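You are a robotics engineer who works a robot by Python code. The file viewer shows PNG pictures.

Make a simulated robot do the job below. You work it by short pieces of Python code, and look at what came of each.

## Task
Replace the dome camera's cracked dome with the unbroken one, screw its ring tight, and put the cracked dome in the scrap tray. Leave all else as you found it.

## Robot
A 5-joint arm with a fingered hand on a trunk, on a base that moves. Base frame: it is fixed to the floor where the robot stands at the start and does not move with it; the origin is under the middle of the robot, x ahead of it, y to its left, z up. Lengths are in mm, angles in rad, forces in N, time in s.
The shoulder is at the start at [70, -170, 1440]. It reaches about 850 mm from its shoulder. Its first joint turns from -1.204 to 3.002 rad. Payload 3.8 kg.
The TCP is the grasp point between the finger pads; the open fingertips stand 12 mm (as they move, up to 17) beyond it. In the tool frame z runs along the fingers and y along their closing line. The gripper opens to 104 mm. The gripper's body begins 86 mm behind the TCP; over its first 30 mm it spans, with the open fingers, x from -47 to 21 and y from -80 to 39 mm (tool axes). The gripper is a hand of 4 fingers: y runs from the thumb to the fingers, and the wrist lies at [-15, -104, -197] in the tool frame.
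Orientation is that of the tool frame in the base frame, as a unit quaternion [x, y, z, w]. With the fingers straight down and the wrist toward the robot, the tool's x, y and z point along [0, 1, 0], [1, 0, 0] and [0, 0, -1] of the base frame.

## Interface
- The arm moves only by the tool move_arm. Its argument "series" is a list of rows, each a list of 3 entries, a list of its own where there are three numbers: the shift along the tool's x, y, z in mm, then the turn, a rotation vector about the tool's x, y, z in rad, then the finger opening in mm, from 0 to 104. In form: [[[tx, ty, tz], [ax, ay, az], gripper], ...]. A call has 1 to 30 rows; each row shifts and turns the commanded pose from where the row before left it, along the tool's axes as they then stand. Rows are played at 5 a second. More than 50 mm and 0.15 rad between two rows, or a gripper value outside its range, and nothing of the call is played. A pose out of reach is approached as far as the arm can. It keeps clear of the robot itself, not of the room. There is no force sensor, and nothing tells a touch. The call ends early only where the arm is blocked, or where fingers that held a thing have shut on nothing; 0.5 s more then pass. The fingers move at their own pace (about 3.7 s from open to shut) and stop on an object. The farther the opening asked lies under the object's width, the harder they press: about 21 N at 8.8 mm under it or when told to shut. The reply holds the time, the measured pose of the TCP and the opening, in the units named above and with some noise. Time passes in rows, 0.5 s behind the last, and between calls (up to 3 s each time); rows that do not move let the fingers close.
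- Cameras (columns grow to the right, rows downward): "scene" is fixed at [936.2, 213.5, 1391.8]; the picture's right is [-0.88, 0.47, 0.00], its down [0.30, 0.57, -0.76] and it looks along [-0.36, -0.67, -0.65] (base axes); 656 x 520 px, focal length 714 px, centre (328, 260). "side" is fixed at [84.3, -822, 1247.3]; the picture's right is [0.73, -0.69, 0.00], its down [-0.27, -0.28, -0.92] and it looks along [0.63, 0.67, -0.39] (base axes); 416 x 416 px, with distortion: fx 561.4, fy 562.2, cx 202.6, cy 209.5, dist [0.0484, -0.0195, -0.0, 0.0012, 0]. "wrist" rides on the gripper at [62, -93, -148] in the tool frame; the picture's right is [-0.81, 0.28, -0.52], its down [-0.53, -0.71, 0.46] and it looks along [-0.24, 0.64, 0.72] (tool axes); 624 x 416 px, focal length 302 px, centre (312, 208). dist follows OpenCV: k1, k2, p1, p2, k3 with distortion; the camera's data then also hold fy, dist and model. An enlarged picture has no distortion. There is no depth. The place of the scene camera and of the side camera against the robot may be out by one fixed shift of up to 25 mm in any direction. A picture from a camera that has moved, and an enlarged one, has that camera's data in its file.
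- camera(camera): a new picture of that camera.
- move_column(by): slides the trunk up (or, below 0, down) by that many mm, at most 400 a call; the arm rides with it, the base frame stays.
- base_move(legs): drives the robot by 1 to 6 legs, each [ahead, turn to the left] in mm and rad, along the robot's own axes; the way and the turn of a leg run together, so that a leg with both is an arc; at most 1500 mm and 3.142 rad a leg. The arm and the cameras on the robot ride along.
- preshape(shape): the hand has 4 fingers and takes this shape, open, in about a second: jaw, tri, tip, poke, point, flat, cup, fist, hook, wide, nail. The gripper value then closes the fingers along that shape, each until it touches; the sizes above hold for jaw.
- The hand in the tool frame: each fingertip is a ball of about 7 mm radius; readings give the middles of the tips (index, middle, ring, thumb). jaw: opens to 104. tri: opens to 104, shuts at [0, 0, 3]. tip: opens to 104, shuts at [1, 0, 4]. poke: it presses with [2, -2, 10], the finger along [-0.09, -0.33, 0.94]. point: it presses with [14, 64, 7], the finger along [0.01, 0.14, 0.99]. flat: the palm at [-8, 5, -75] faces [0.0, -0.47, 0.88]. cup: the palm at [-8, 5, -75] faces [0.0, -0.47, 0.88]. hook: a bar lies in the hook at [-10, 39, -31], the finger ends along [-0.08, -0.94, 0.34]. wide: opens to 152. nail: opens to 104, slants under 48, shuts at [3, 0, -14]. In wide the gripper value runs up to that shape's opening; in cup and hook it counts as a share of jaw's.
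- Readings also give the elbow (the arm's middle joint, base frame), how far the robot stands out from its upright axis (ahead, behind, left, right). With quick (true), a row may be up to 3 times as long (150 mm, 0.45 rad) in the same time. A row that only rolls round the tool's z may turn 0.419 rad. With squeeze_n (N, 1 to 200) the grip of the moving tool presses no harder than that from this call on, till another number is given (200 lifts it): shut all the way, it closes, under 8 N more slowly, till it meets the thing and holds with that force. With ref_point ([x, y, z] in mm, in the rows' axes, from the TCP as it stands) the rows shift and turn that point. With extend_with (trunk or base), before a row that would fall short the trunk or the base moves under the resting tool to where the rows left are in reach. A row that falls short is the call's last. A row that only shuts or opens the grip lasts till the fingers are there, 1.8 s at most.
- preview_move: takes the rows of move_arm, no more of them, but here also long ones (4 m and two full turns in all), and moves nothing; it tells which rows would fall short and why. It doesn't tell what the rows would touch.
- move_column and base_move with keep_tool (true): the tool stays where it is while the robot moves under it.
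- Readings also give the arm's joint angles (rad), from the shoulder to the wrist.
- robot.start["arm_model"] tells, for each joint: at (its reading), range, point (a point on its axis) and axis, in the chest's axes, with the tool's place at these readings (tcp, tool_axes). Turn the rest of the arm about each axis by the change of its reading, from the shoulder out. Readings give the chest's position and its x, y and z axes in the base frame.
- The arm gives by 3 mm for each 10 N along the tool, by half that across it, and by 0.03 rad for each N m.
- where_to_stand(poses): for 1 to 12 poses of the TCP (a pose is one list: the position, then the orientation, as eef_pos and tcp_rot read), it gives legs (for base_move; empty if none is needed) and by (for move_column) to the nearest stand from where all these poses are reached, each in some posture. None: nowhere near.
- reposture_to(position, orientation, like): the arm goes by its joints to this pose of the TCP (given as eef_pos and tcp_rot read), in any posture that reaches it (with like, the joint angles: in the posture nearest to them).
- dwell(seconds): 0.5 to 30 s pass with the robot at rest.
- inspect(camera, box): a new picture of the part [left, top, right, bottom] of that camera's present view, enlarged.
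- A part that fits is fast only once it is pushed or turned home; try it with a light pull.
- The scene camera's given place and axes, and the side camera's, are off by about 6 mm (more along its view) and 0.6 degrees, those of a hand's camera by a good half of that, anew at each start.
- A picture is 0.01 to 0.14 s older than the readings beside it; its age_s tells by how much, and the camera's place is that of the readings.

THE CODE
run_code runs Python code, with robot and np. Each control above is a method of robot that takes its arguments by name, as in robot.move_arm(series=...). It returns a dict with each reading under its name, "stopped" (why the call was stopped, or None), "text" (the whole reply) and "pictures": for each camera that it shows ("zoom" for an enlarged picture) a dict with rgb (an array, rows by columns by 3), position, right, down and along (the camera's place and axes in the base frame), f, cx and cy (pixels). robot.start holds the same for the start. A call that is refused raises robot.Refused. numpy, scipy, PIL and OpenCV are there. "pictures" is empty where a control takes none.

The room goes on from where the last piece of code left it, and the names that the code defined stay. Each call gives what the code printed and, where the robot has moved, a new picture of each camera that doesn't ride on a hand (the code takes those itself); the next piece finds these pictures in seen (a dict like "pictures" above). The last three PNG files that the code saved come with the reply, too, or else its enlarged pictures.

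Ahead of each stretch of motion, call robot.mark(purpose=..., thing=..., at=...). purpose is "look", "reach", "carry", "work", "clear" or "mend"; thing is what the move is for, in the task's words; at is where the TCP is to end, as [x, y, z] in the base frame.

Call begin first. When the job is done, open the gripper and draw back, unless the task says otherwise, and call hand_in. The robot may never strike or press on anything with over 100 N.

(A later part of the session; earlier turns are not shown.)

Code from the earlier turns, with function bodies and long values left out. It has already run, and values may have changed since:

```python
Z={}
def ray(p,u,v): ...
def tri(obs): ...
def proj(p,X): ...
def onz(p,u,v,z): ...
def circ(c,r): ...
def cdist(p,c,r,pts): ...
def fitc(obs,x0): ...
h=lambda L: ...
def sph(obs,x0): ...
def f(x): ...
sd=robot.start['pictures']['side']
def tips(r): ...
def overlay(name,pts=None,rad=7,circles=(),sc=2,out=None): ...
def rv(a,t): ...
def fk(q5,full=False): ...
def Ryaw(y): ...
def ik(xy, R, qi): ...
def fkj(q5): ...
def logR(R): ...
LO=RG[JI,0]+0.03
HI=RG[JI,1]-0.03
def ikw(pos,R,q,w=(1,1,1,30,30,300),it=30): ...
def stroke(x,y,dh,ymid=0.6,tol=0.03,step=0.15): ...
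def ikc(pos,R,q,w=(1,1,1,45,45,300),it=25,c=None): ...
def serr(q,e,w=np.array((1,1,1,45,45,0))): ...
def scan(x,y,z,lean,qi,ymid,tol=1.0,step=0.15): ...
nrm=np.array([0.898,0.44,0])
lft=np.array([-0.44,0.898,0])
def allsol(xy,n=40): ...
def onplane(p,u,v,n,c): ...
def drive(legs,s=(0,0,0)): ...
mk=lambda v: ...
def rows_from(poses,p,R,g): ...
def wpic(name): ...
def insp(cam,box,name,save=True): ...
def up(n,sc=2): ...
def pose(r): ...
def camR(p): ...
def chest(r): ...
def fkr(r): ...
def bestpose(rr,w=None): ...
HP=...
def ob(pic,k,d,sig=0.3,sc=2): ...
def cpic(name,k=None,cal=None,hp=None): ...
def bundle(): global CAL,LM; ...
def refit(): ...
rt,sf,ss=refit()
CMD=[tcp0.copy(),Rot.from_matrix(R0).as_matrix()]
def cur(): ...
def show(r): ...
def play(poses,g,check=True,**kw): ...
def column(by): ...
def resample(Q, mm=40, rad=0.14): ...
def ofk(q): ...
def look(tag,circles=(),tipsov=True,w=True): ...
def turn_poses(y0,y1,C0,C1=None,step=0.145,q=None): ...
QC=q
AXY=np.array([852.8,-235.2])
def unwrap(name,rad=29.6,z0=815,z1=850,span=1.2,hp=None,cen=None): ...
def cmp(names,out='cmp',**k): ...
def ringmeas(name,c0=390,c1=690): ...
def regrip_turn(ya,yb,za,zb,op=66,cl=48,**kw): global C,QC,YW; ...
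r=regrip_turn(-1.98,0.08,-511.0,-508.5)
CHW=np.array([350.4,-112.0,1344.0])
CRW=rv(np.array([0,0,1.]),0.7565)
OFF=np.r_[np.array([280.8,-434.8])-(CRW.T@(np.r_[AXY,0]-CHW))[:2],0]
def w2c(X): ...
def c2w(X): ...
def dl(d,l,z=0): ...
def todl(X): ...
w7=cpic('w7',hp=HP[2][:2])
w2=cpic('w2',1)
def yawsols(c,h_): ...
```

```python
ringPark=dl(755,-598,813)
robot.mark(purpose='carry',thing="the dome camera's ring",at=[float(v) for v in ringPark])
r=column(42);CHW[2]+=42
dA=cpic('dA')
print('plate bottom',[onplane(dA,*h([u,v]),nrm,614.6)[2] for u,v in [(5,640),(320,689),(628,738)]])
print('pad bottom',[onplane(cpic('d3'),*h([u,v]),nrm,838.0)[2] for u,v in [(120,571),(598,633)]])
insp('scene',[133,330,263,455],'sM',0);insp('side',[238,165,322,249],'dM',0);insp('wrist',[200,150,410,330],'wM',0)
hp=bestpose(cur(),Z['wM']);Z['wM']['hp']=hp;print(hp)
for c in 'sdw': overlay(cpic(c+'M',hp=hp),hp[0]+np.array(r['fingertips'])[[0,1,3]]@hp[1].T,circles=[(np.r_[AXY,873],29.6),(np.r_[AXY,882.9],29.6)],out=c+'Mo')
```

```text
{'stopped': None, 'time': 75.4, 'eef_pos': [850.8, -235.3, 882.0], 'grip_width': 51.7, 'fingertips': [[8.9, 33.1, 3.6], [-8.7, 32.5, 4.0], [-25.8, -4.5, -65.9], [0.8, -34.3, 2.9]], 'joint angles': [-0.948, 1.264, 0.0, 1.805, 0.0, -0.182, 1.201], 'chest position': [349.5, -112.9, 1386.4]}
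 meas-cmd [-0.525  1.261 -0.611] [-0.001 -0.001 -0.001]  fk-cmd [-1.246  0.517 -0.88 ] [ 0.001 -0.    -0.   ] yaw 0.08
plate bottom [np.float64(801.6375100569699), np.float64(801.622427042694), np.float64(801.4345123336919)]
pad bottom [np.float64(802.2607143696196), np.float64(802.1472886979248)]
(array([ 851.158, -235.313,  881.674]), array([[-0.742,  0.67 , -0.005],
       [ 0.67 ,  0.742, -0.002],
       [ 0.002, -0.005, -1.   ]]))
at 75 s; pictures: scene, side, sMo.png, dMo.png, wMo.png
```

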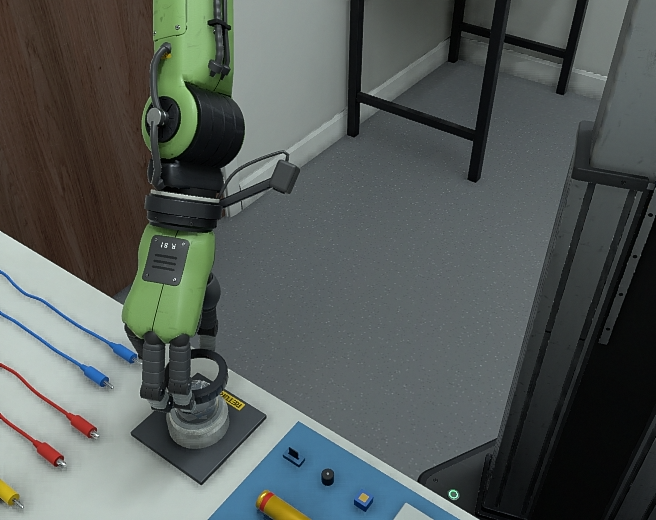

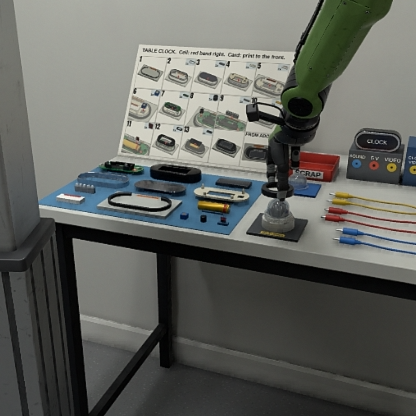

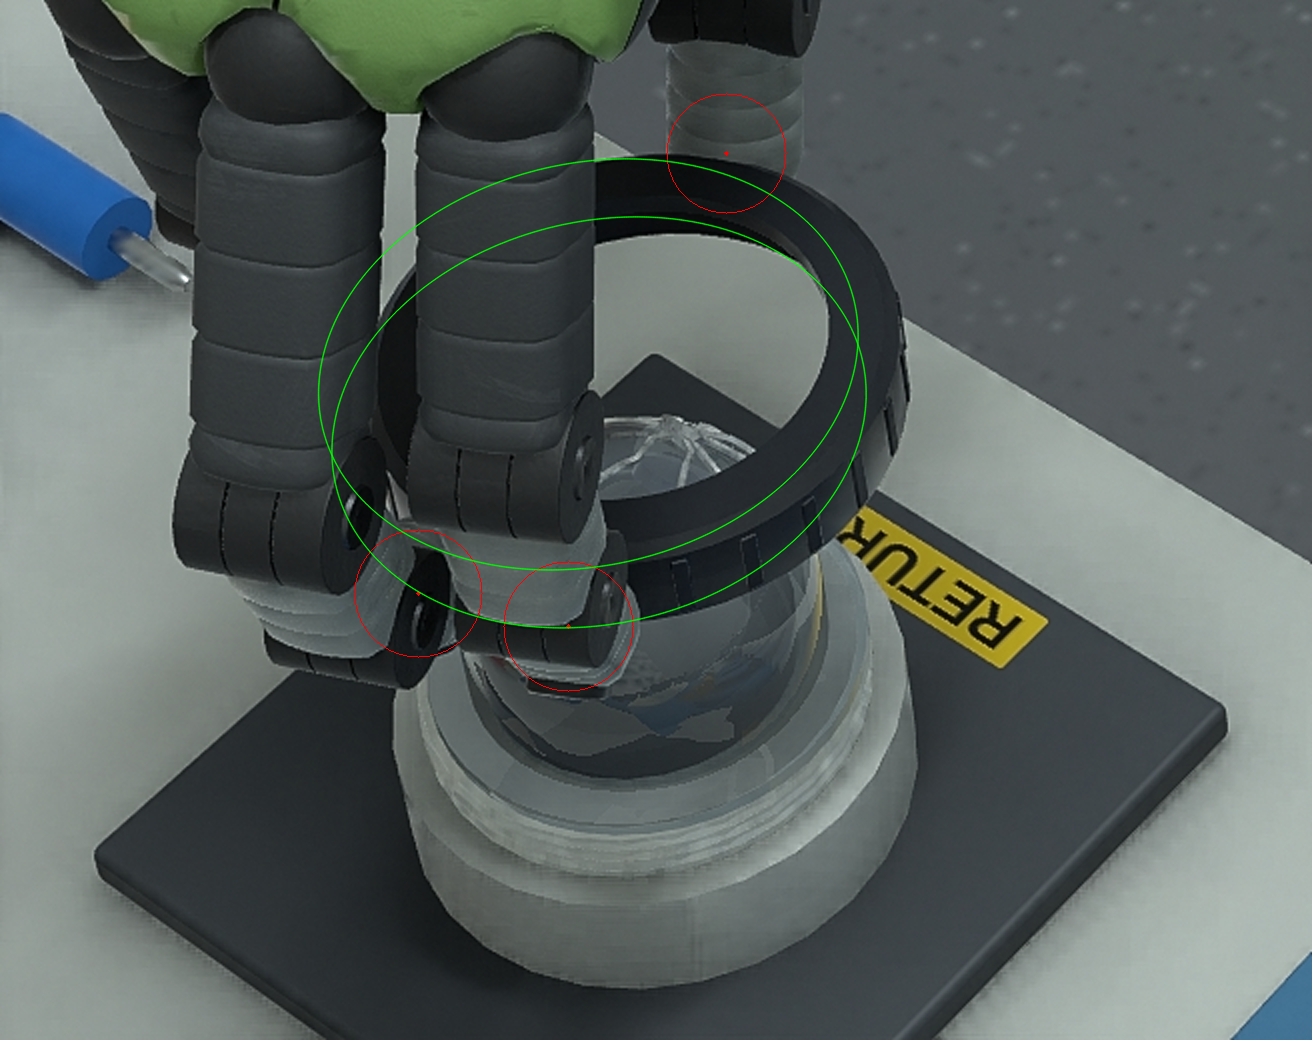

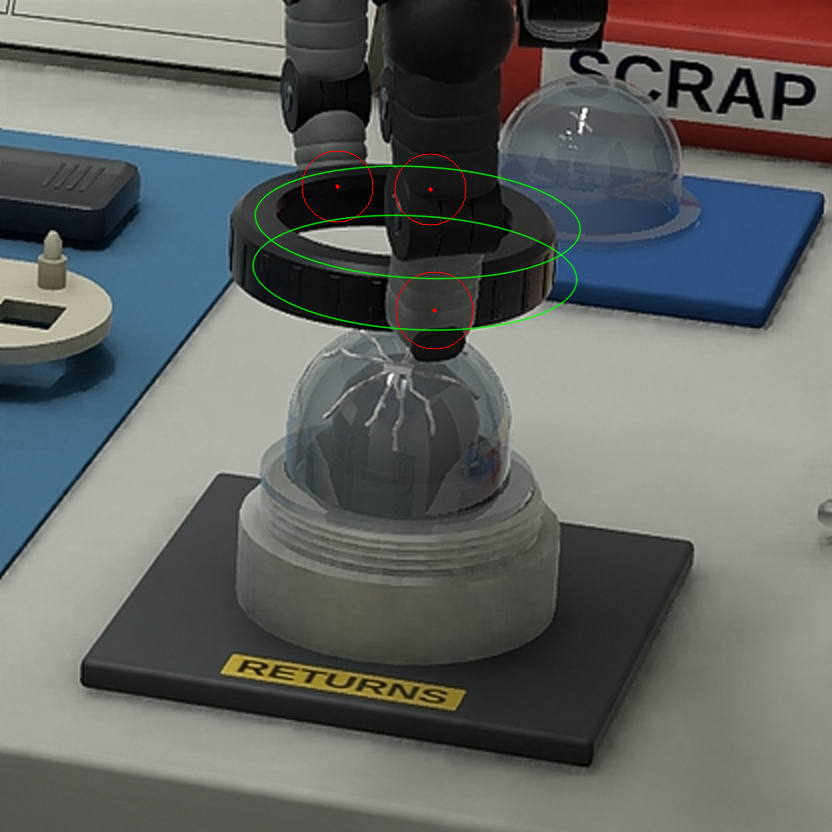

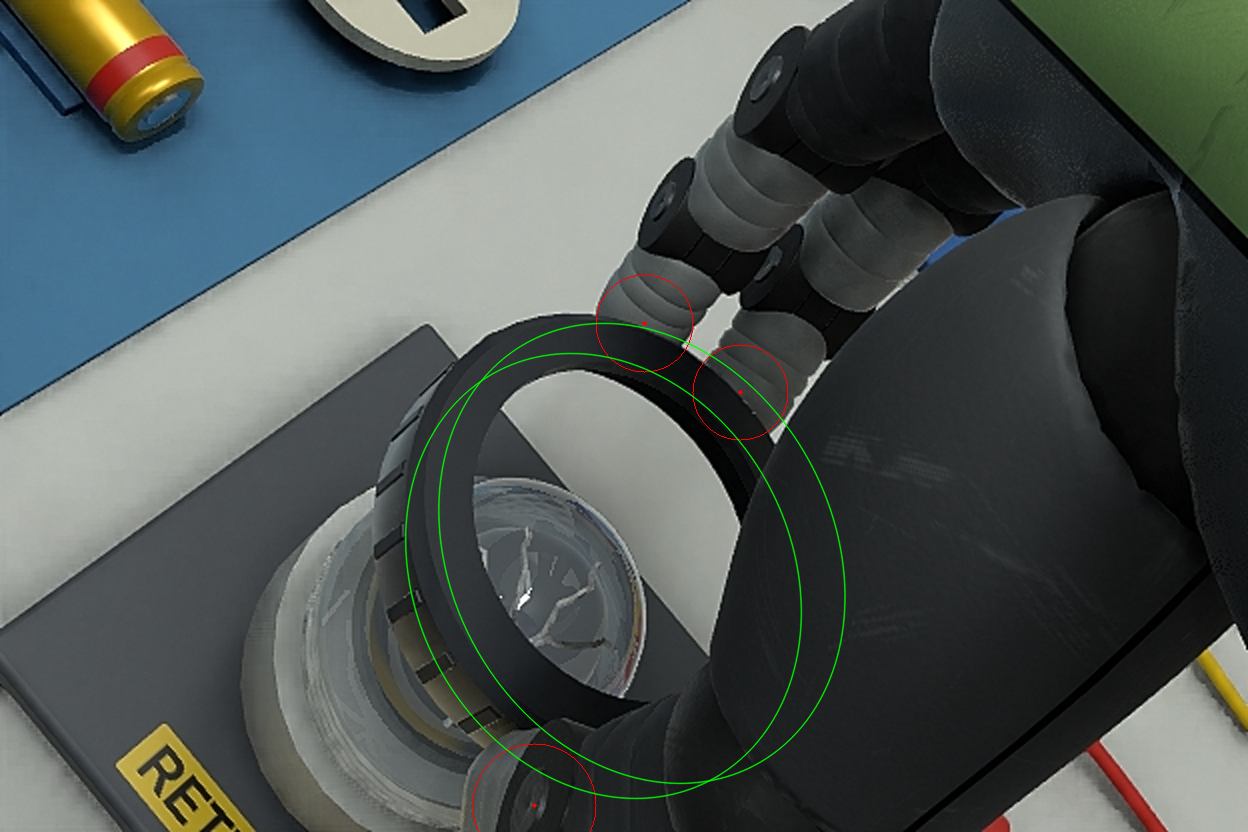

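```python
insp('scene',[133,330,263,455],'sN',0);insp('side',[238,165,322,249],'dN',0);insp('wrist',[200,150,410,330],'wN',0)
Z['wN']['hp']=hp
for c in 'dw': overlay(cpic(c+'N',hp=hp),hp[0]+np.array(r['fingertips'])[[0,1,3]]@hp[1].T,circles=[(np.r_[AXY,873],29.6),(np.r_[AXY,882.9],29.6)],out=c+'No')
insp('side',[254,190,304,240],'dO',0);up('dO')
```

```text
at 75 s; pictures: dNo.png, wNo.png, dOx.png
```

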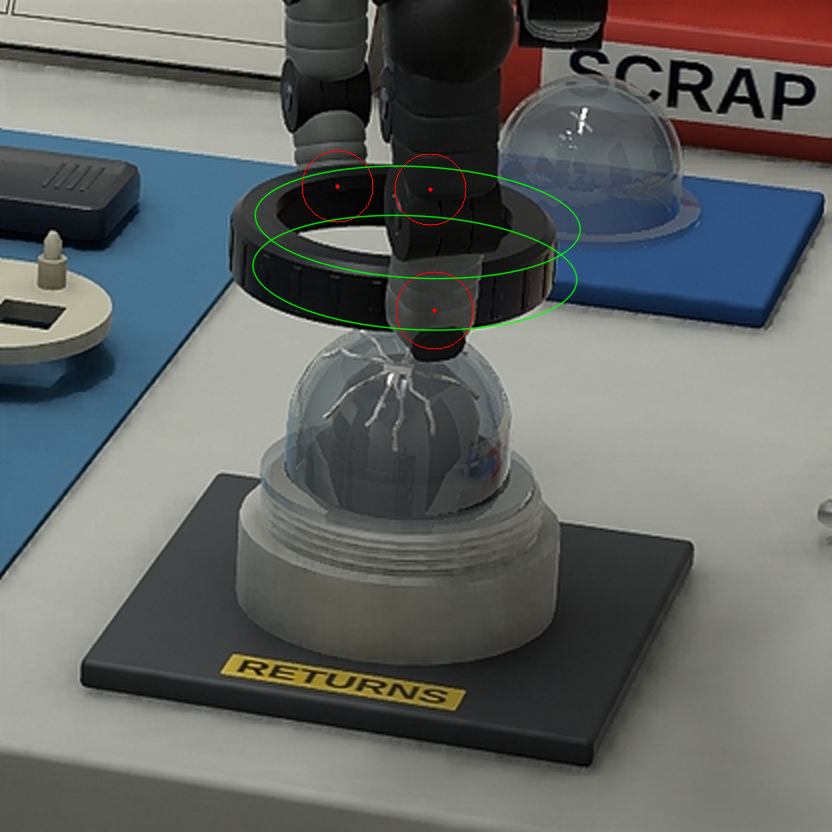

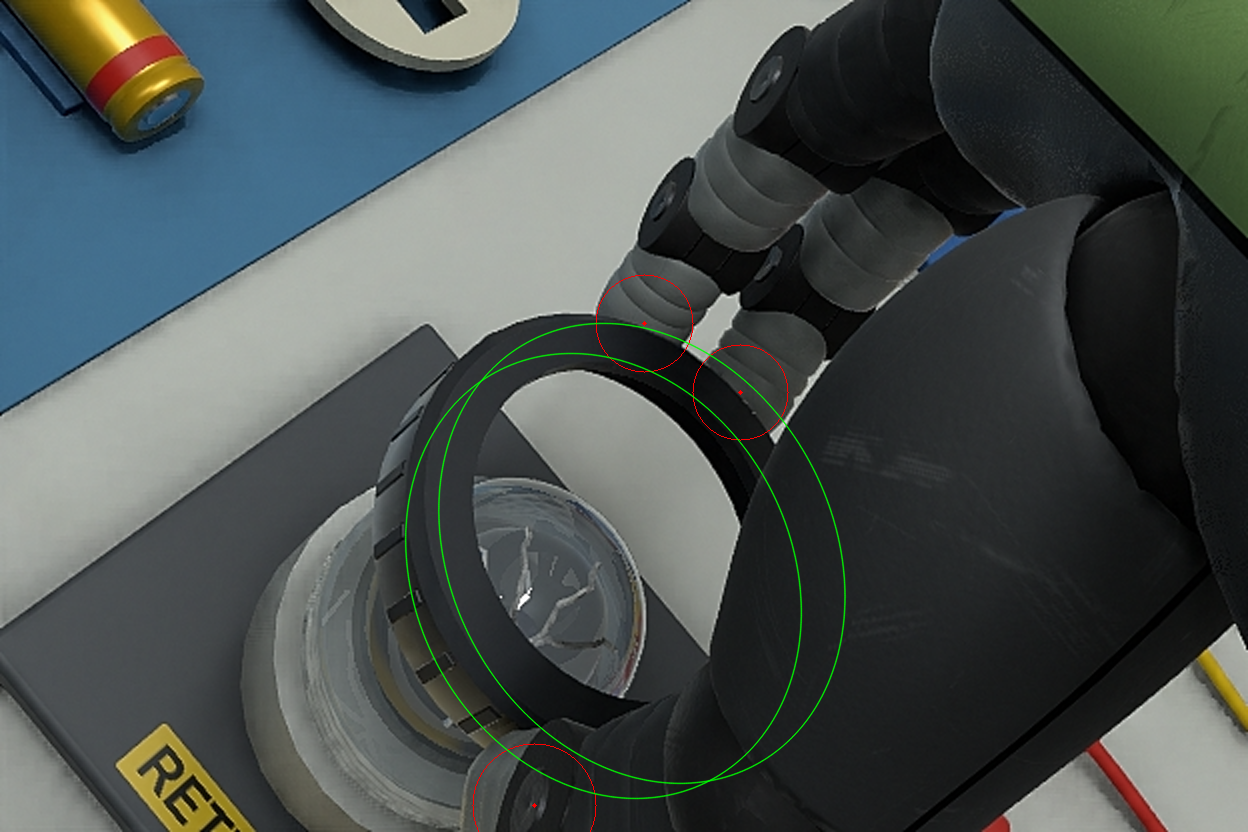

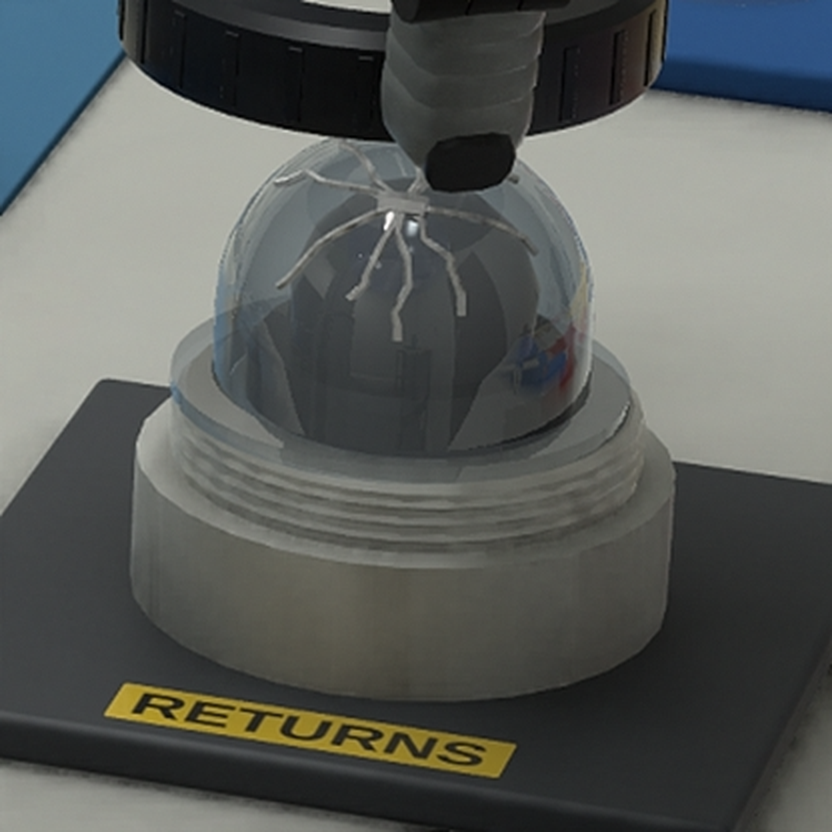

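```python
from scipy.interpolate import BSpline
ZT=801.4
def ikv(X,q=None,yaw=None,c=np.zeros(3)):
    # vertical tool at the world point X; the yaw is free (elbow-down family)
    P=w2c(X);q=np.array([0.,0.6,1.5,-1.2,1.1]) if q is None else np.array(q,float)
    for i in range(6):
        R=fk(q)[1];y=np.arctan2(R[1,1],R[0,1]) if (yaw is None or i) else yaw
        q,e=ikc(P,Ryaw(y),q,w=(1,1,1,150,150,100 if (yaw is not None and i==0) else 0.5),c=c,it=30)
    if np.linalg.norm(e[:3])>0.3 or np.linalg.norm(e[3:5])>0.004: print('ikv residual',X,e)
    return q
def spline(Q,n=60,k=2):
    Q=np.array(Q);k=min(k,len(Q)-1);t=np.r_[[0]*k,np.linspace(0,1,len(Q)-k+1),[1]*k]
    return BSpline(t,Q,k)(np.linspace(0,1,n))
def timed(D,mm=32,rad=0.14,v0=7,v1=5,acc=9):
    # poses along a dense joint path, slow at both ends
    D=np.array(D);F=[fk(q) for q in D]
    ds=np.array([max(np.linalg.norm(F[i+1][0]-F[i][0]),np.linalg.norm(logR(F[i+1][1]@F[i][1].T))/rad*mm,np.abs(D[i+1]-D[i]).max()/0.2*mm) for i in range(len(D)-1)])
    s=np.r_[0,np.cumsum(ds)];sm=(s[1:]+s[:-1])/2
    v=np.minimum(mm,np.minimum(np.sqrt(v0**2+2*acc*sm),np.sqrt(v1**2+2*acc*0.5*(s[-1]-sm))))
    t=np.r_[0,np.cumsum(ds/v)];n=max(1,int(np.ceil(t[-1])))
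    return [ofk(np.array([np.interp(u,t,D[:,j]) for j in range(5)])) for u in np.linspace(0,t[-1],n+1)[1:]]
def descr(P):
    for p,R in P: print(todl(c2w(p)).round(1),'yaw',round(np.arctan2(R[1,1],R[0,1]),2),'tilt',round(np.arccos(min(1,-R[2,2])),3))
ringPark=dl(754,-599,813.5)
qp=ikv(ringPark);qp1=ikv(ringPark+[0,0,20],qp);qp2=ikv(ringPark+[0,0,62],qp1)
qr=ikv(np.r_[AXY,890]+nrm*8,[-0.75,0.99,2.0,-0.88,1.48],yaw=-0.65);print(qr,qp2,qp)
P=timed(spline([QC,qr,qp2,qp1,qp],120));descr(P)
print(robot.preview_move(series=rows_from(P,*CMD,48))['text'])
```

```text
[-0.846  1.132  1.967 -0.708  1.507] [-0.17   0.657  1.697 -1.478  1.563] [-0.25   0.631  1.528 -0.99   1.253]
[ 664.  -586.4  882.3] yaw 0.03 tilt 0.007
[ 667.4 -587.4  882.5] yaw -0.05 tilt 0.009
[ 673.4 -590.5  883.4] yaw -0.17 tilt 0.014
[ 681.2 -595.8  884.9] yaw -0.31 tilt 0.028
[ 689.9 -602.6  886.8] yaw -0.44 tilt 0.046
[ 699.  -610.3  888.5] yaw -0.57 tilt 0.067
[ 708.3 -618.3  889.6] yaw -0.71 tilt 0.086
[ 717.5 -625.4  889.8] yaw -0.84 tilt 0.1
[ 726.8 -630.4  888.3] yaw -0.97 tilt 0.105
[ 735.8 -630.8  884.8] yaw -1.11 tilt 0.097
[ 744.2 -622.9  878.1] yaw -1.24 tilt 0.066
[ 753.1 -604.3  864.7] yaw -1.32 tilt 0.01
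[ 755.3 -599.1  848.7] yaw -1.23 tilt 0.004
[ 755.  -599.1  837.1] yaw -1.15 tilt 0.003
[ 754.6 -599.   827. ] yaw -1.08 tilt 0.002
[ 754.3 -599.   819. ] yaw -1.03 tilt 0.001
[ 754.  -599.   813.5] yaw -1.0 tilt 0.0
every row is in reach
fingertips at the last pose, as now bent (base frame): [[974.0, -205.0, 809.0], [968.0, -222.0, 809.0], [929.0, -229.0, 879.0], [906.0, -197.0, 810.0]]
at 75 s; pictures: scene, side
```

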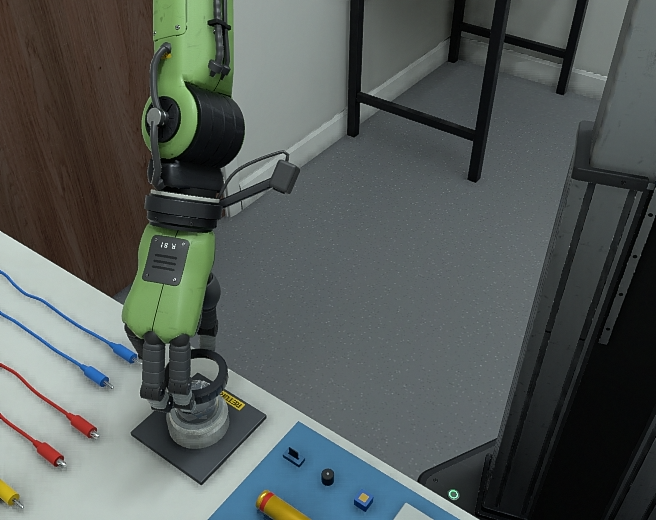

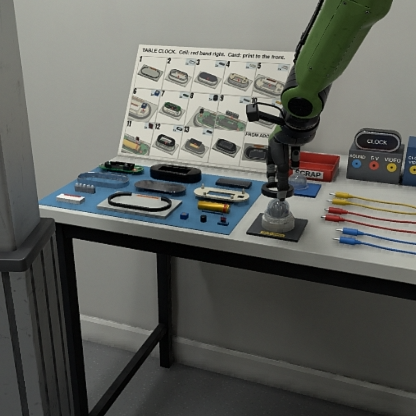

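```python
def route(Q,n=100,lam=25.,wt=60.):
    # joint spline through the control postures, pulled onto the spline of their tool positions
    D=spline(Q,n);X=spline([fk(q)[0] for q in Q],n);Zs=spline([fk(q)[1][:,2] for q in Q],n);out=[]
    for q_,x,zd in zip(D,X,Zs):
        q=q_.copy()
        for i in range(8):
            p,R,J,_=fkj(q);A=np.vstack([J[:3],wt*J[3:5],lam*np.eye(5)]);b=np.r_[x-p,wt*np.cross(R[:,2],zd)[:2],lam*(q_-q)]
            q=np.clip(q+np.linalg.lstsq(A,b,rcond=None)[0],LO,HI)
        out.append(q)
    return np.array(out)
D=route([QC,qr,qp2,qp1,qp],lam=60);print(D[::8])
P=timed(D);descr(P)
assert max(np.arccos(min(1,-R[2,2])) for p,R in P)<0.16
r=play(P,48);QC=qp
def look2(tag,X,circles=(),s=45,wbox=(200,150,410,330),cams='sdw',tipsov=True):
    r=cur();out={}
    insp('wrist',wbox,'w'+tag,0);hp=bestpose(r,Z['w'+tag]);Z['w'+tag]['hp']=hp;print('tcp',hp[0],todl(hp[0]))
    for c in cams:
        if c!='w':
            Z['dfull']=sd;p=cpic('sc0' if c=='s' else 'dfull');u=proj(p,X);k=s*p['f']/((X-p['position'])@p['along']);H,W=p['rgb'].shape[:2]
            x0=np.clip(u[0]-k,0,W-2*k);y0=np.clip(u[1]-k,0,H-2*k)
            insp('scene' if c=='s' else 'side',[x0,y0,x0+2*k,y0+2*k],c+tag,0)
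        overlay(cpic(c+tag,hp=hp),hp[0]+np.array(r['fingertips'])[[0,1,3]]@hp[1].T if tipsov else None,circles=circles,out=c+tag+'o')
    return hp
look2('P',ringPark,s=60,circles=[(np.r_[ringPark[:2],ZT],29.6)])
```

```text
[[-0.948  1.269  1.806 -0.184  1.205]
 [-0.9    1.208  1.882 -0.43   1.34 ]
 [-0.817  1.105  1.929 -0.653  1.436]
 [-0.701  0.982  1.939 -0.861  1.492]
 [-0.551  0.856  1.91  -1.066  1.517]
 [-0.396  0.756  1.843 -1.243  1.524]
 [-0.285  0.698  1.766 -1.34   1.522]
 [-0.224  0.668  1.702 -1.364  1.504]
 [-0.209  0.655  1.661 -1.324  1.466]
 [-0.225  0.652  1.636 -1.242  1.414]
 [-0.238  0.648  1.608 -1.161  1.363]
 [-0.246  0.642  1.576 -1.086  1.315]
 [-0.25   0.634  1.542 -1.015  1.27 ]]
[ 663.6 -586.1  882.6] yaw 0.03 tilt 0.011
[ 665.8 -586.1  883.3] yaw -0.06 tilt 0.015
[ 669.4 -586.5  884.3] yaw -0.19 tilt 0.013
[ 674.2 -587.2  885.3] yaw -0.33 tilt 0.01
[ 680.1 -588.3  885.9] yaw -0.47 tilt 0.024
[ 687.3 -589.6  885.8] yaw -0.61 tilt 0.042
[ 696. -591.  885.] yaw -0.75 tilt 0.058
[ 706.4 -592.6  883.4] yaw -0.89 tilt 0.067
[ 718.4 -594.4  881. ] yaw -1.03 tilt 0.064
[ 731.3 -596.1  877.4] yaw -1.17 tilt 0.048
[ 746. -598.  870.] yaw -1.29 tilt 0.017
[ 754.1 -599.   851.8] yaw -1.25 tilt 0.004
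[ 754.1 -599.   839.3] yaw -1.16 tilt 0.003
[ 754.1 -599.   828.3] yaw -1.08 tilt 0.002
[ 754.  -599.   819.5] yaw -1.03 tilt 0.001
[ 754.  -599.   813.5] yaw -1.0 tilt 0.0
{'stopped': None, 'time': 79.1, 'eef_pos': [939.3, -205.8, 814.7], 'grip_width': 51.6, 'fingertips': [[8.9, 33.1, 3.6], [-8.7, 32.5, 4.0], [-25.8, -4.5, -65.9], [0.8, -34.3, 2.9]], 'joint angles': [-0.251, 0.632, 0.0, 1.529, 0.0, -0.988, 1.253], 'chest position': [349.8, -112.0, 1386.6]}
 meas-cmd [-0.229  1.019  0.743] [-0.    -0.     0.001]  fk-cmd [ 0.328 -0.271  0.417] [-0.001 -0.002  0.002] yaw -0.999
["joints allow a turn about the tool's z of: [0.0, 0.0]"]
tcp [ 940.098 -205.967  813.907] [ 753.582 -598.601  813.907]
at 79 s; pictures: scene, side, sPo.png, dPo.png, wPo.png
```

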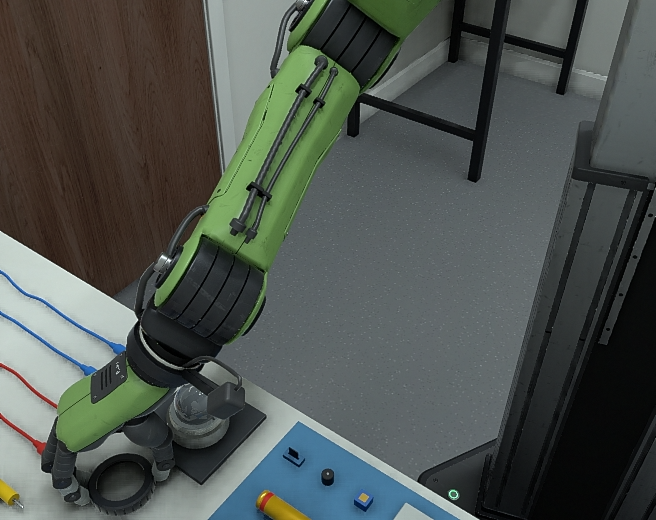

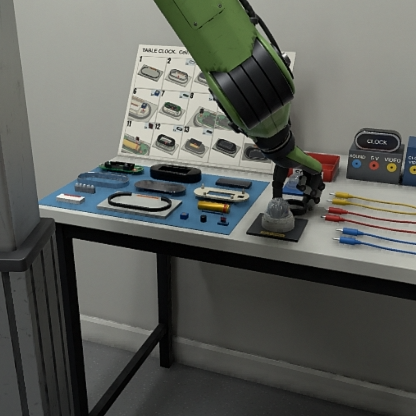

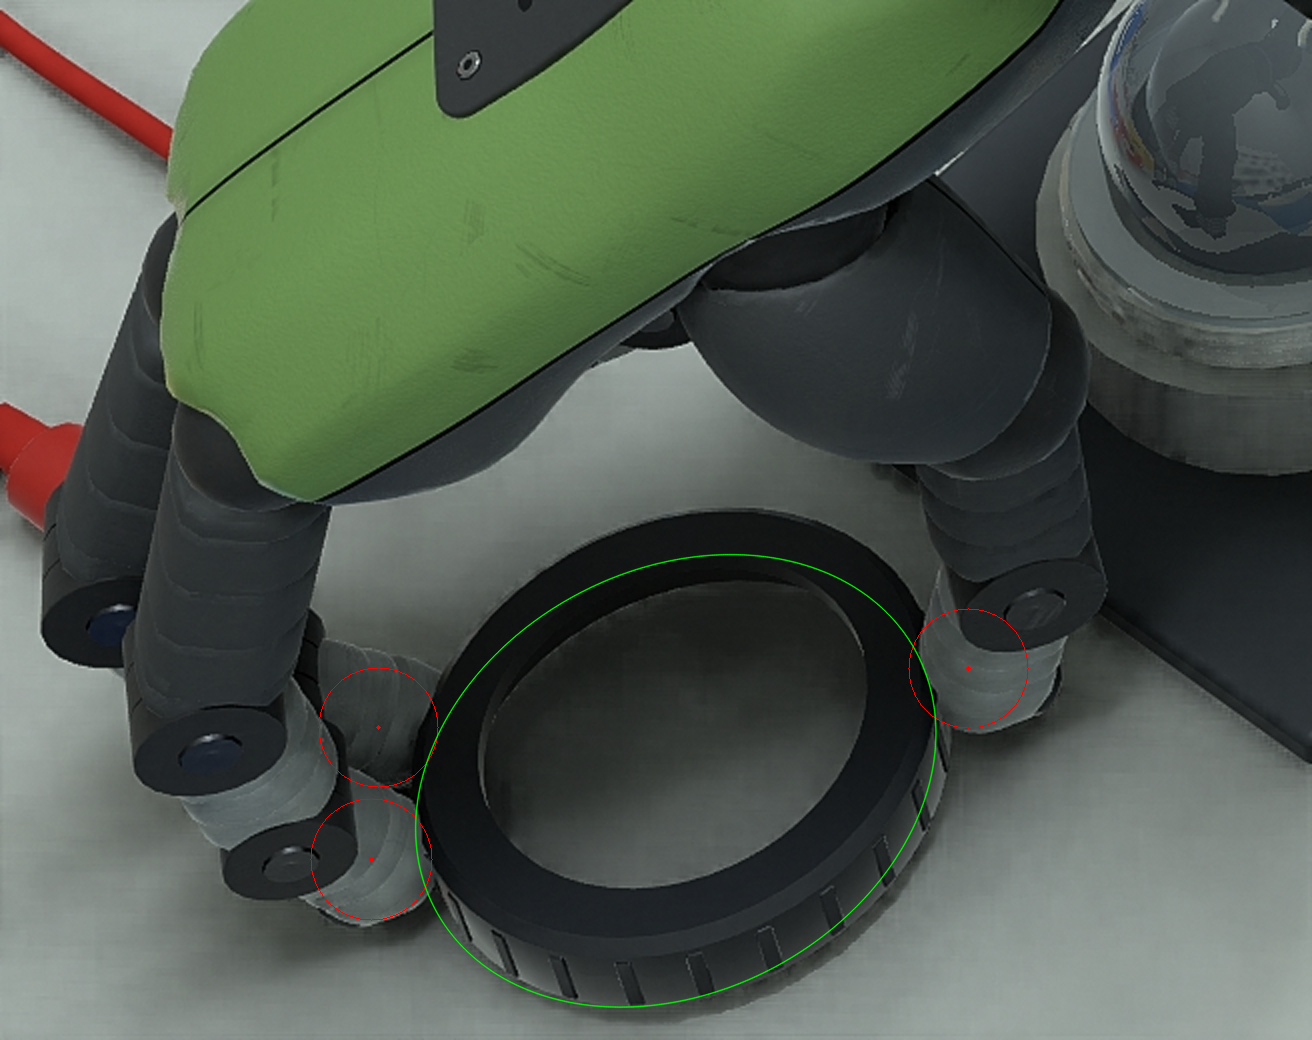

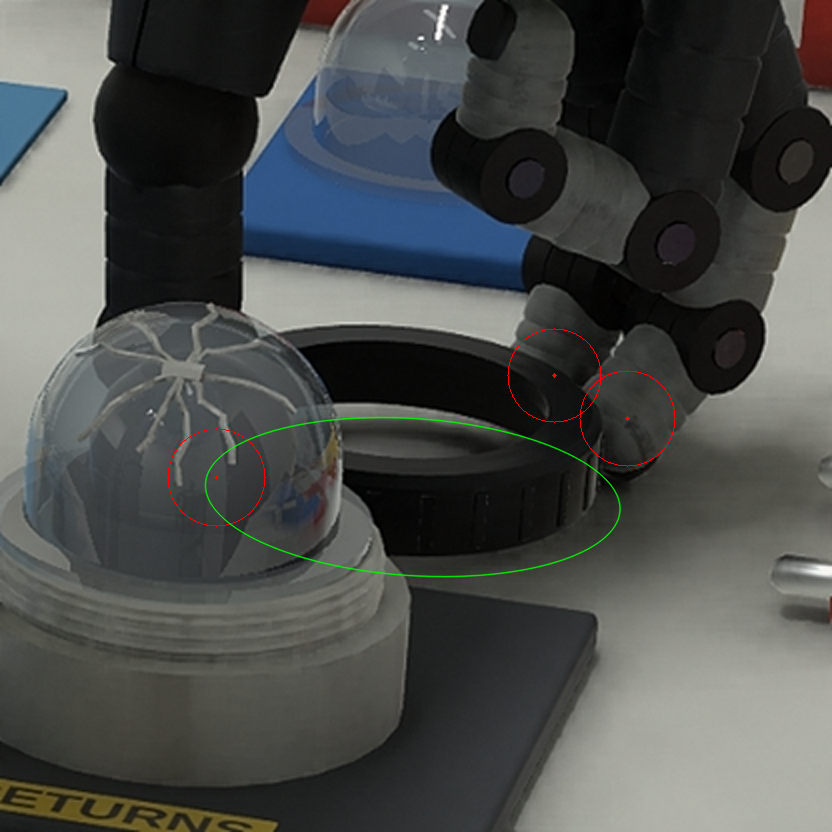

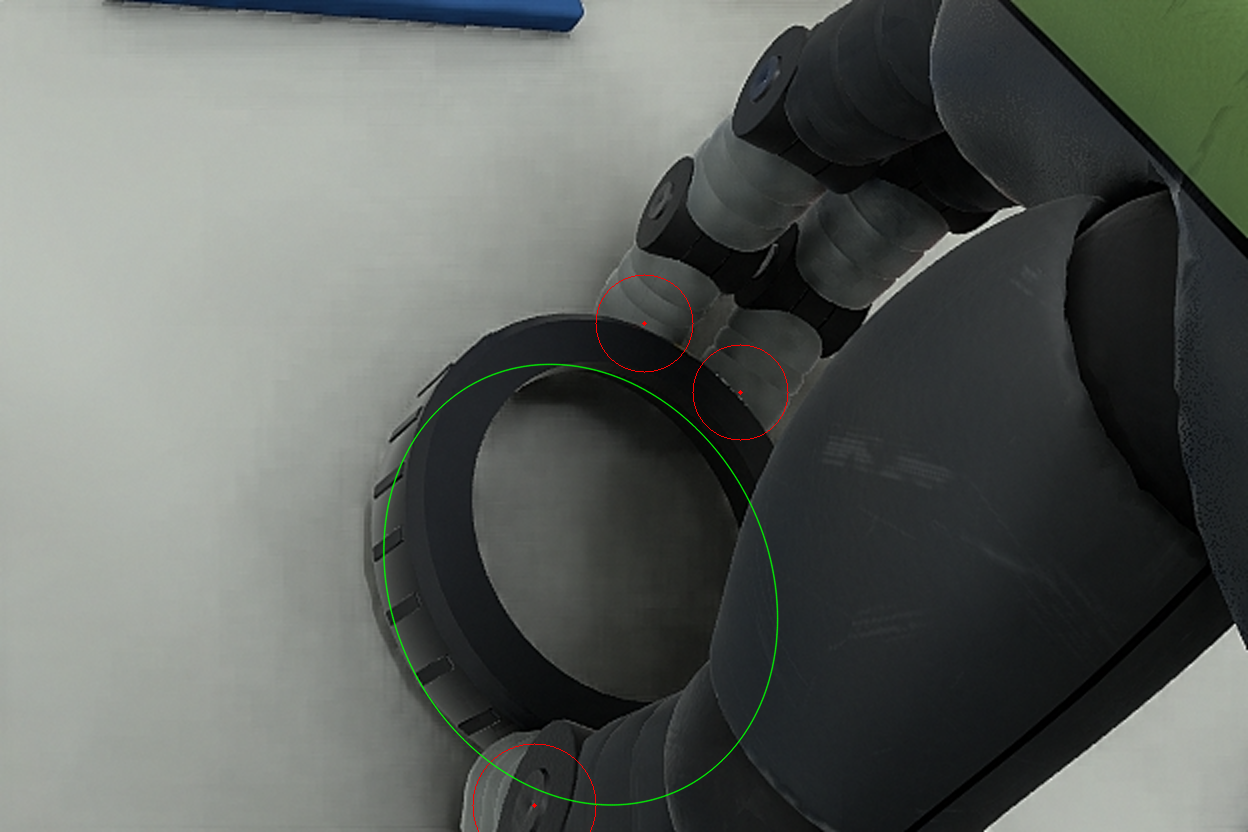

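```python
a=tri([(cpic('sM'),*h([677,430])),(cpic('dO'),*h([403,203]))])[0];b_=tri([(cpic('s2'),*h([655,135])),(cpic('d6'),*h([415,204]))])[0];print(a-b_)
oldD=np.array([851.9,-234.4,845.0])
qd=ikv(oldD,qr);qd1=ikv(oldD+[0,0,22],qd);qd2=ikv(oldD+[0,0,48],qd1);print(qd,qd1,qd2)
qp3=ikv(ringPark+[0,0,74],qp2)
D=route([QC,qp1,qp3,qd2,qd1,qd],lam=60);P=timed(D);descr(P)
def clear(P,g,spheres):
    # least gap between the finger tips and the listed spheres
    m=[]
    for (p,R),gg in zip(P,np.broadcast_to(g,len(P))):
        y=gg/2+8;T=[c2w(p+R@np.array(t)) for t in ([9,y,4],[-9,y,4],[0,-y,3],[-27,27,-32])]
        m.append(round(min(np.linalg.norm(t-c)-rr-8 for t in T for c,rr in spheres),1))
    return m
g=np.r_[[66]*5,np.linspace(66,58,4),[58]*(len(P)-9)]
print(np.array(clear(P,g,[(np.r_[oldD[:2],841.4],20.6)])))
assert min(clear(P,g,[(np.r_[oldD[:2],841.4],20.6)]))>5
robot.mark(purpose='clear',thing="the dome camera's ring",at=[float(v) for v in ringPark])
r=play([tuple(CMD)],66)
robot.mark(purpose='reach',thing="the cracked dome",at=[float(v) for v in oldD])
r=play(P,g);QC=qd
look2('Q',oldD,s=55)
```

```text
[-0.356  1.153 -0.044]
[-0.701  0.86   1.854 -0.741  1.297] [-0.761  0.96   1.929 -0.775  1.402] [-0.814  1.067  2.027 -0.896  1.588]
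[ 754.1 -599.   822.3] yaw -1.05 tilt 0.002
[ 754.2 -599.   835.4] yaw -1.13 tilt 0.004
[ 754.2 -599.1  851.5] yaw -1.26 tilt 0.007
[ 752.6 -598.9  869.4] yaw -1.39 tilt 0.003
[ 732.4 -596.2  885.5] yaw -1.33 tilt 0.037
[ 716.8 -594.1  888.7] yaw -1.2 tilt 0.055
[ 702.9 -592.1  890. ] yaw -1.06 tilt 0.06
[ 689.3 -590.   890.4] yaw -0.93 tilt 0.051
[ 677.2 -588.   889.7] yaw -0.81 tilt 0.032
[ 667.4 -586.3  887.1] yaw -0.7 tilt 0.012
[ 661.9 -585.4  878.4] yaw -0.62 tilt 0.002
[ 661.8 -585.4  863.2] yaw -0.6 tilt 0.002
[ 661.9 -585.4  852. ] yaw -0.59 tilt 0.001
[ 661.9 -585.3  845. ] yaw -0.59 tilt 0.0
[38.9 38.8 43.3 50.9 39.5 28.2 21.3 19.3 21.1 24.2 21.7 12.9  9.2  8.4]
{'stopped': None, 'time': 80.4, 'eef_pos': [939.1, -205.5, 814.6], 'grip_width': 65.7, 'fingertips': [[8.8, 40.3, 3.6], [-8.7, 39.7, 3.9], [-25.5, -6.2, -55.8], [0.3, -40.6, 3.1]], 'joint angles': [-0.251, 0.63, 0.0, 1.527, 0.0, -0.99, 1.253], 'chest position': [349.7, -112.2, 1386.5]}
 meas-cmd [-0.055  1.409  0.716] [ 0.002 -0.     0.001]  fk-cmd [-0.837  0.086 -0.77 ] [ 0.001  0.002 -0.001] yaw -1.002
["joints allow a turn about the tool's z of: [0.0, 0.0]"]
{'stopped': None, 'time': 84.3, 'eef_pos': [849.5, -234.4, 844.4], 'grip_width': 57.6, 'fingertips': [[8.1, 36.0, 3.6], [-9.2, 35.3, 4.4], [-25.0, -6.2, -55.4], [0.2, -36.0, 3.3]], 'joint angles': [-0.703, 0.86, 0.0, 1.859, 0.0, -0.745, 1.299], 'chest position': [349.7, -112.2, 1386.5]}
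 meas-cmd [-1.111  1.535 -0.995] [ 0.002 -0.002 -0.001]  fk-cmd [-0.723  0.983  0.374] [ 0.001  0.001 -0.002] yaw -0.591
["joints allow a turn about the tool's z of: [0.0, 0.0]"]
tcp [ 849.653 -233.901  845.158] [ 660.072 -583.891  845.158]
at 84 s; pictures: scene, side, sQo.png, dQo.png, wQo.png
```

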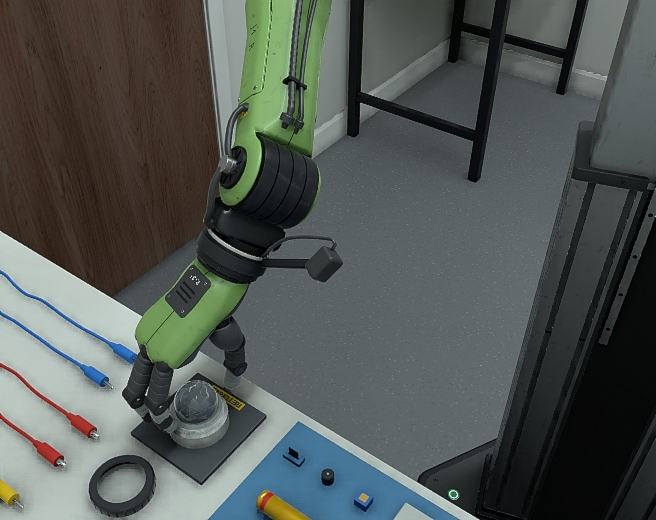

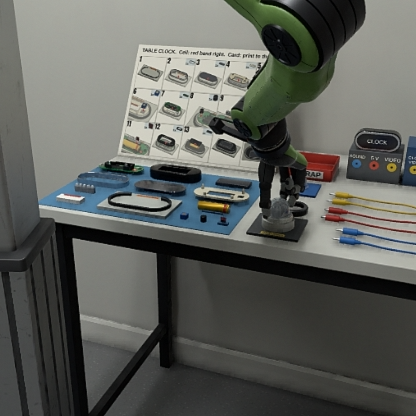

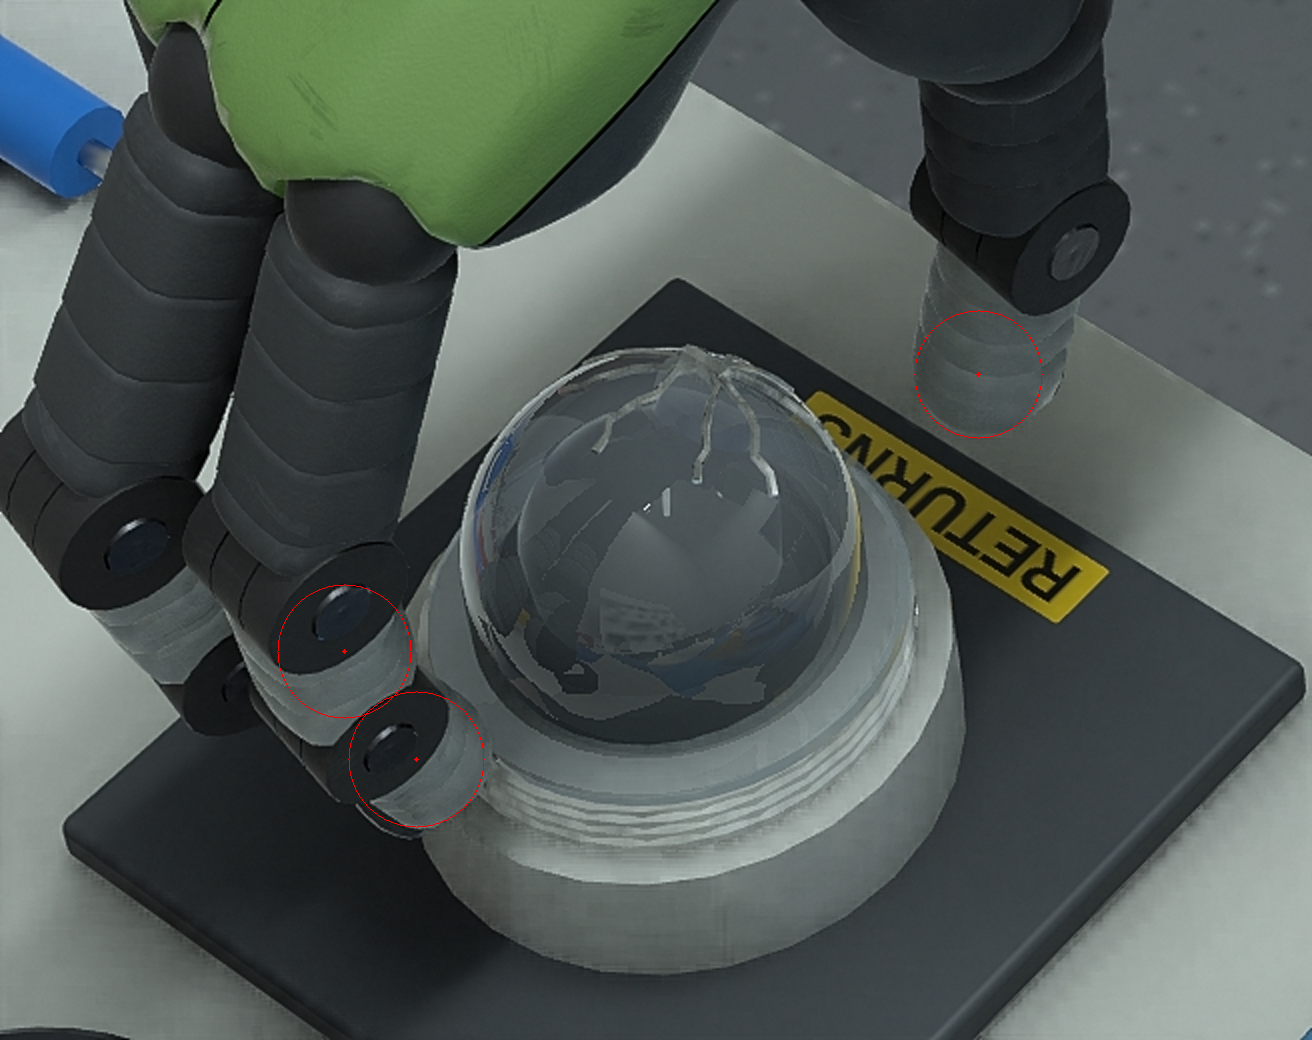

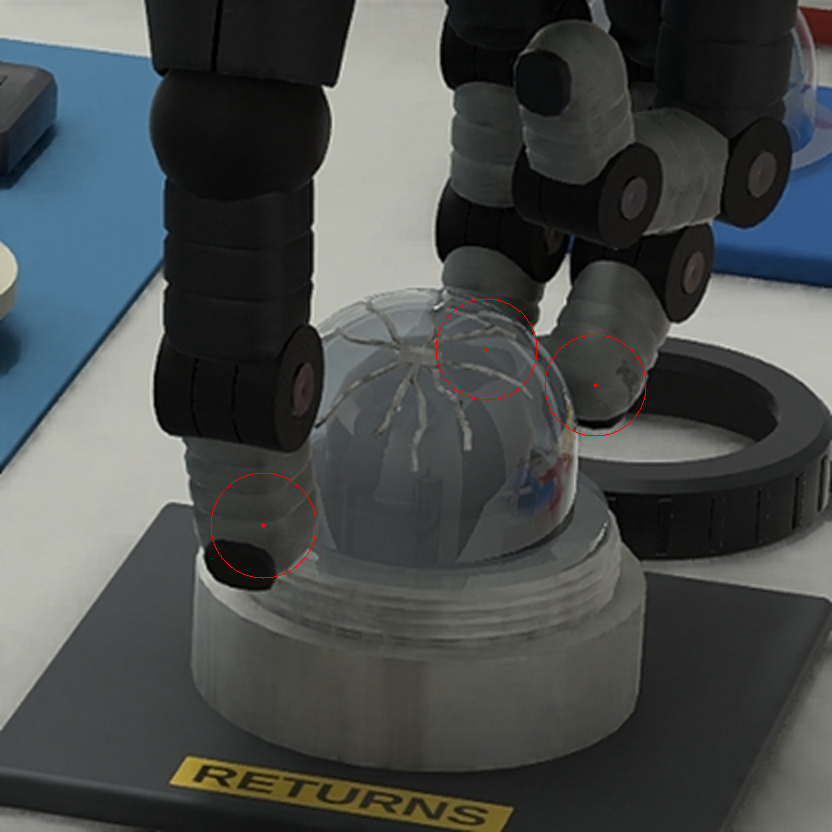

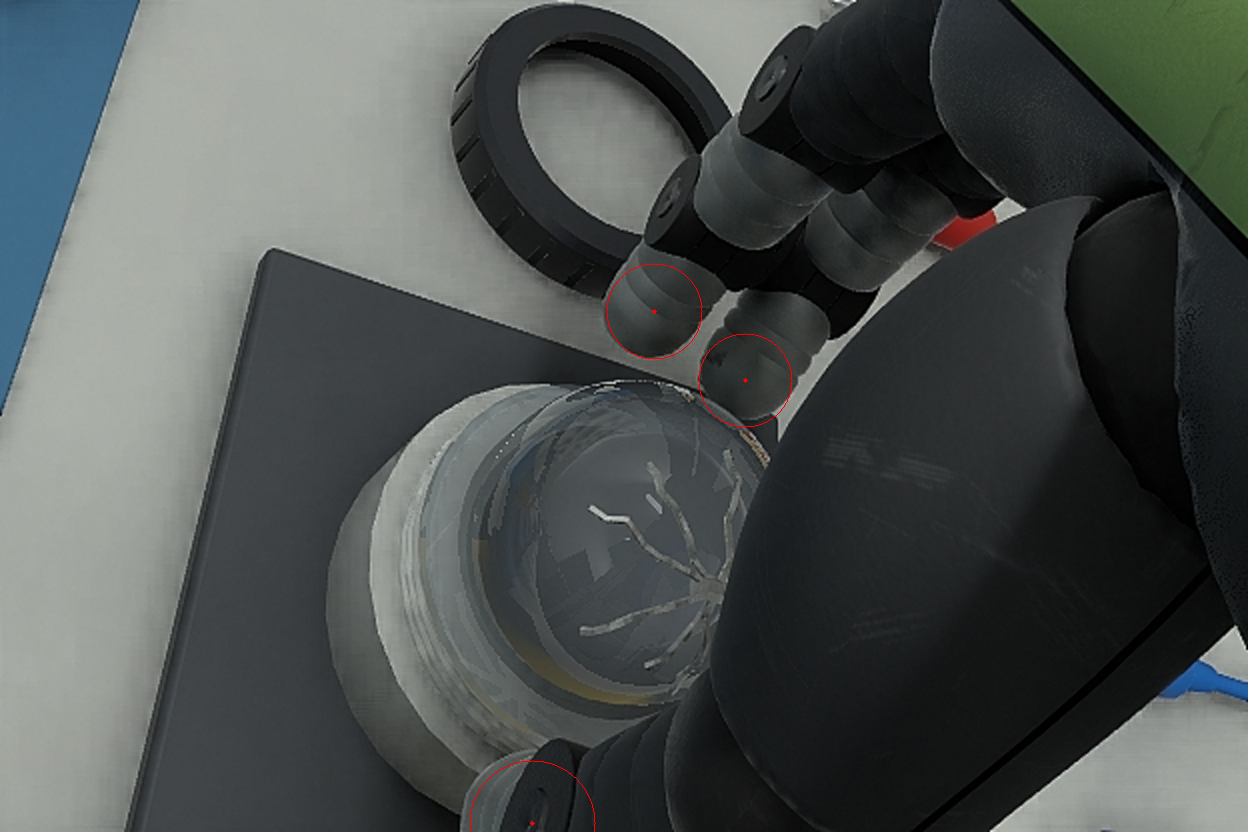

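```python
oldD=np.array([853.9,-234.5,845.0]);qd=ikv(oldD,qd)
r=play([ofk(qd),ofk(qd)],[52,30],squeeze_n=8);QC=qd
look2('R',oldD,s=55)
insp('scene',[72,440,172,520],'sRing',0)
overlay(cpic('sRing'),circles=[(np.r_[ringPark[:2]+[1,3.6],ZT],29.6),(np.r_[ringPark[:2]+[1,3.6],ZT+11.6],21.6)],out='sRingo')
```

```text
{'stopped': None, 'time': 85.8, 'eef_pos': [851.8, -233.2, 846.1], 'grip_width': 34.7, 'fingertips': [[7.8, 24.8, 4.1], [-9.3, 26.6, 3.6], [-25.3, -5.7, -62.7], [0.3, -24.2, 2.5]], 'joint angles': [-0.693, 0.855, 0.0, 1.859, 0.0, -0.763, 1.307], 'chest position': [349.5, -112.2, 1386.6]}
 meas-cmd [0.079 2.202 0.52 ] [ 0.    -0.002  0.002]  fk-cmd [-0.123  1.288  0.84 ] [0.    0.    0.004] yaw -0.611
["joints allow a turn about the tool's z of: [0.0, 0.0]"]
tcp [ 852.171 -233.266  846.   ] [ 662.613 -584.428  846.   ]
at 86 s; pictures: scene, side, dRo.png, wRo.png, sRingo.png
```

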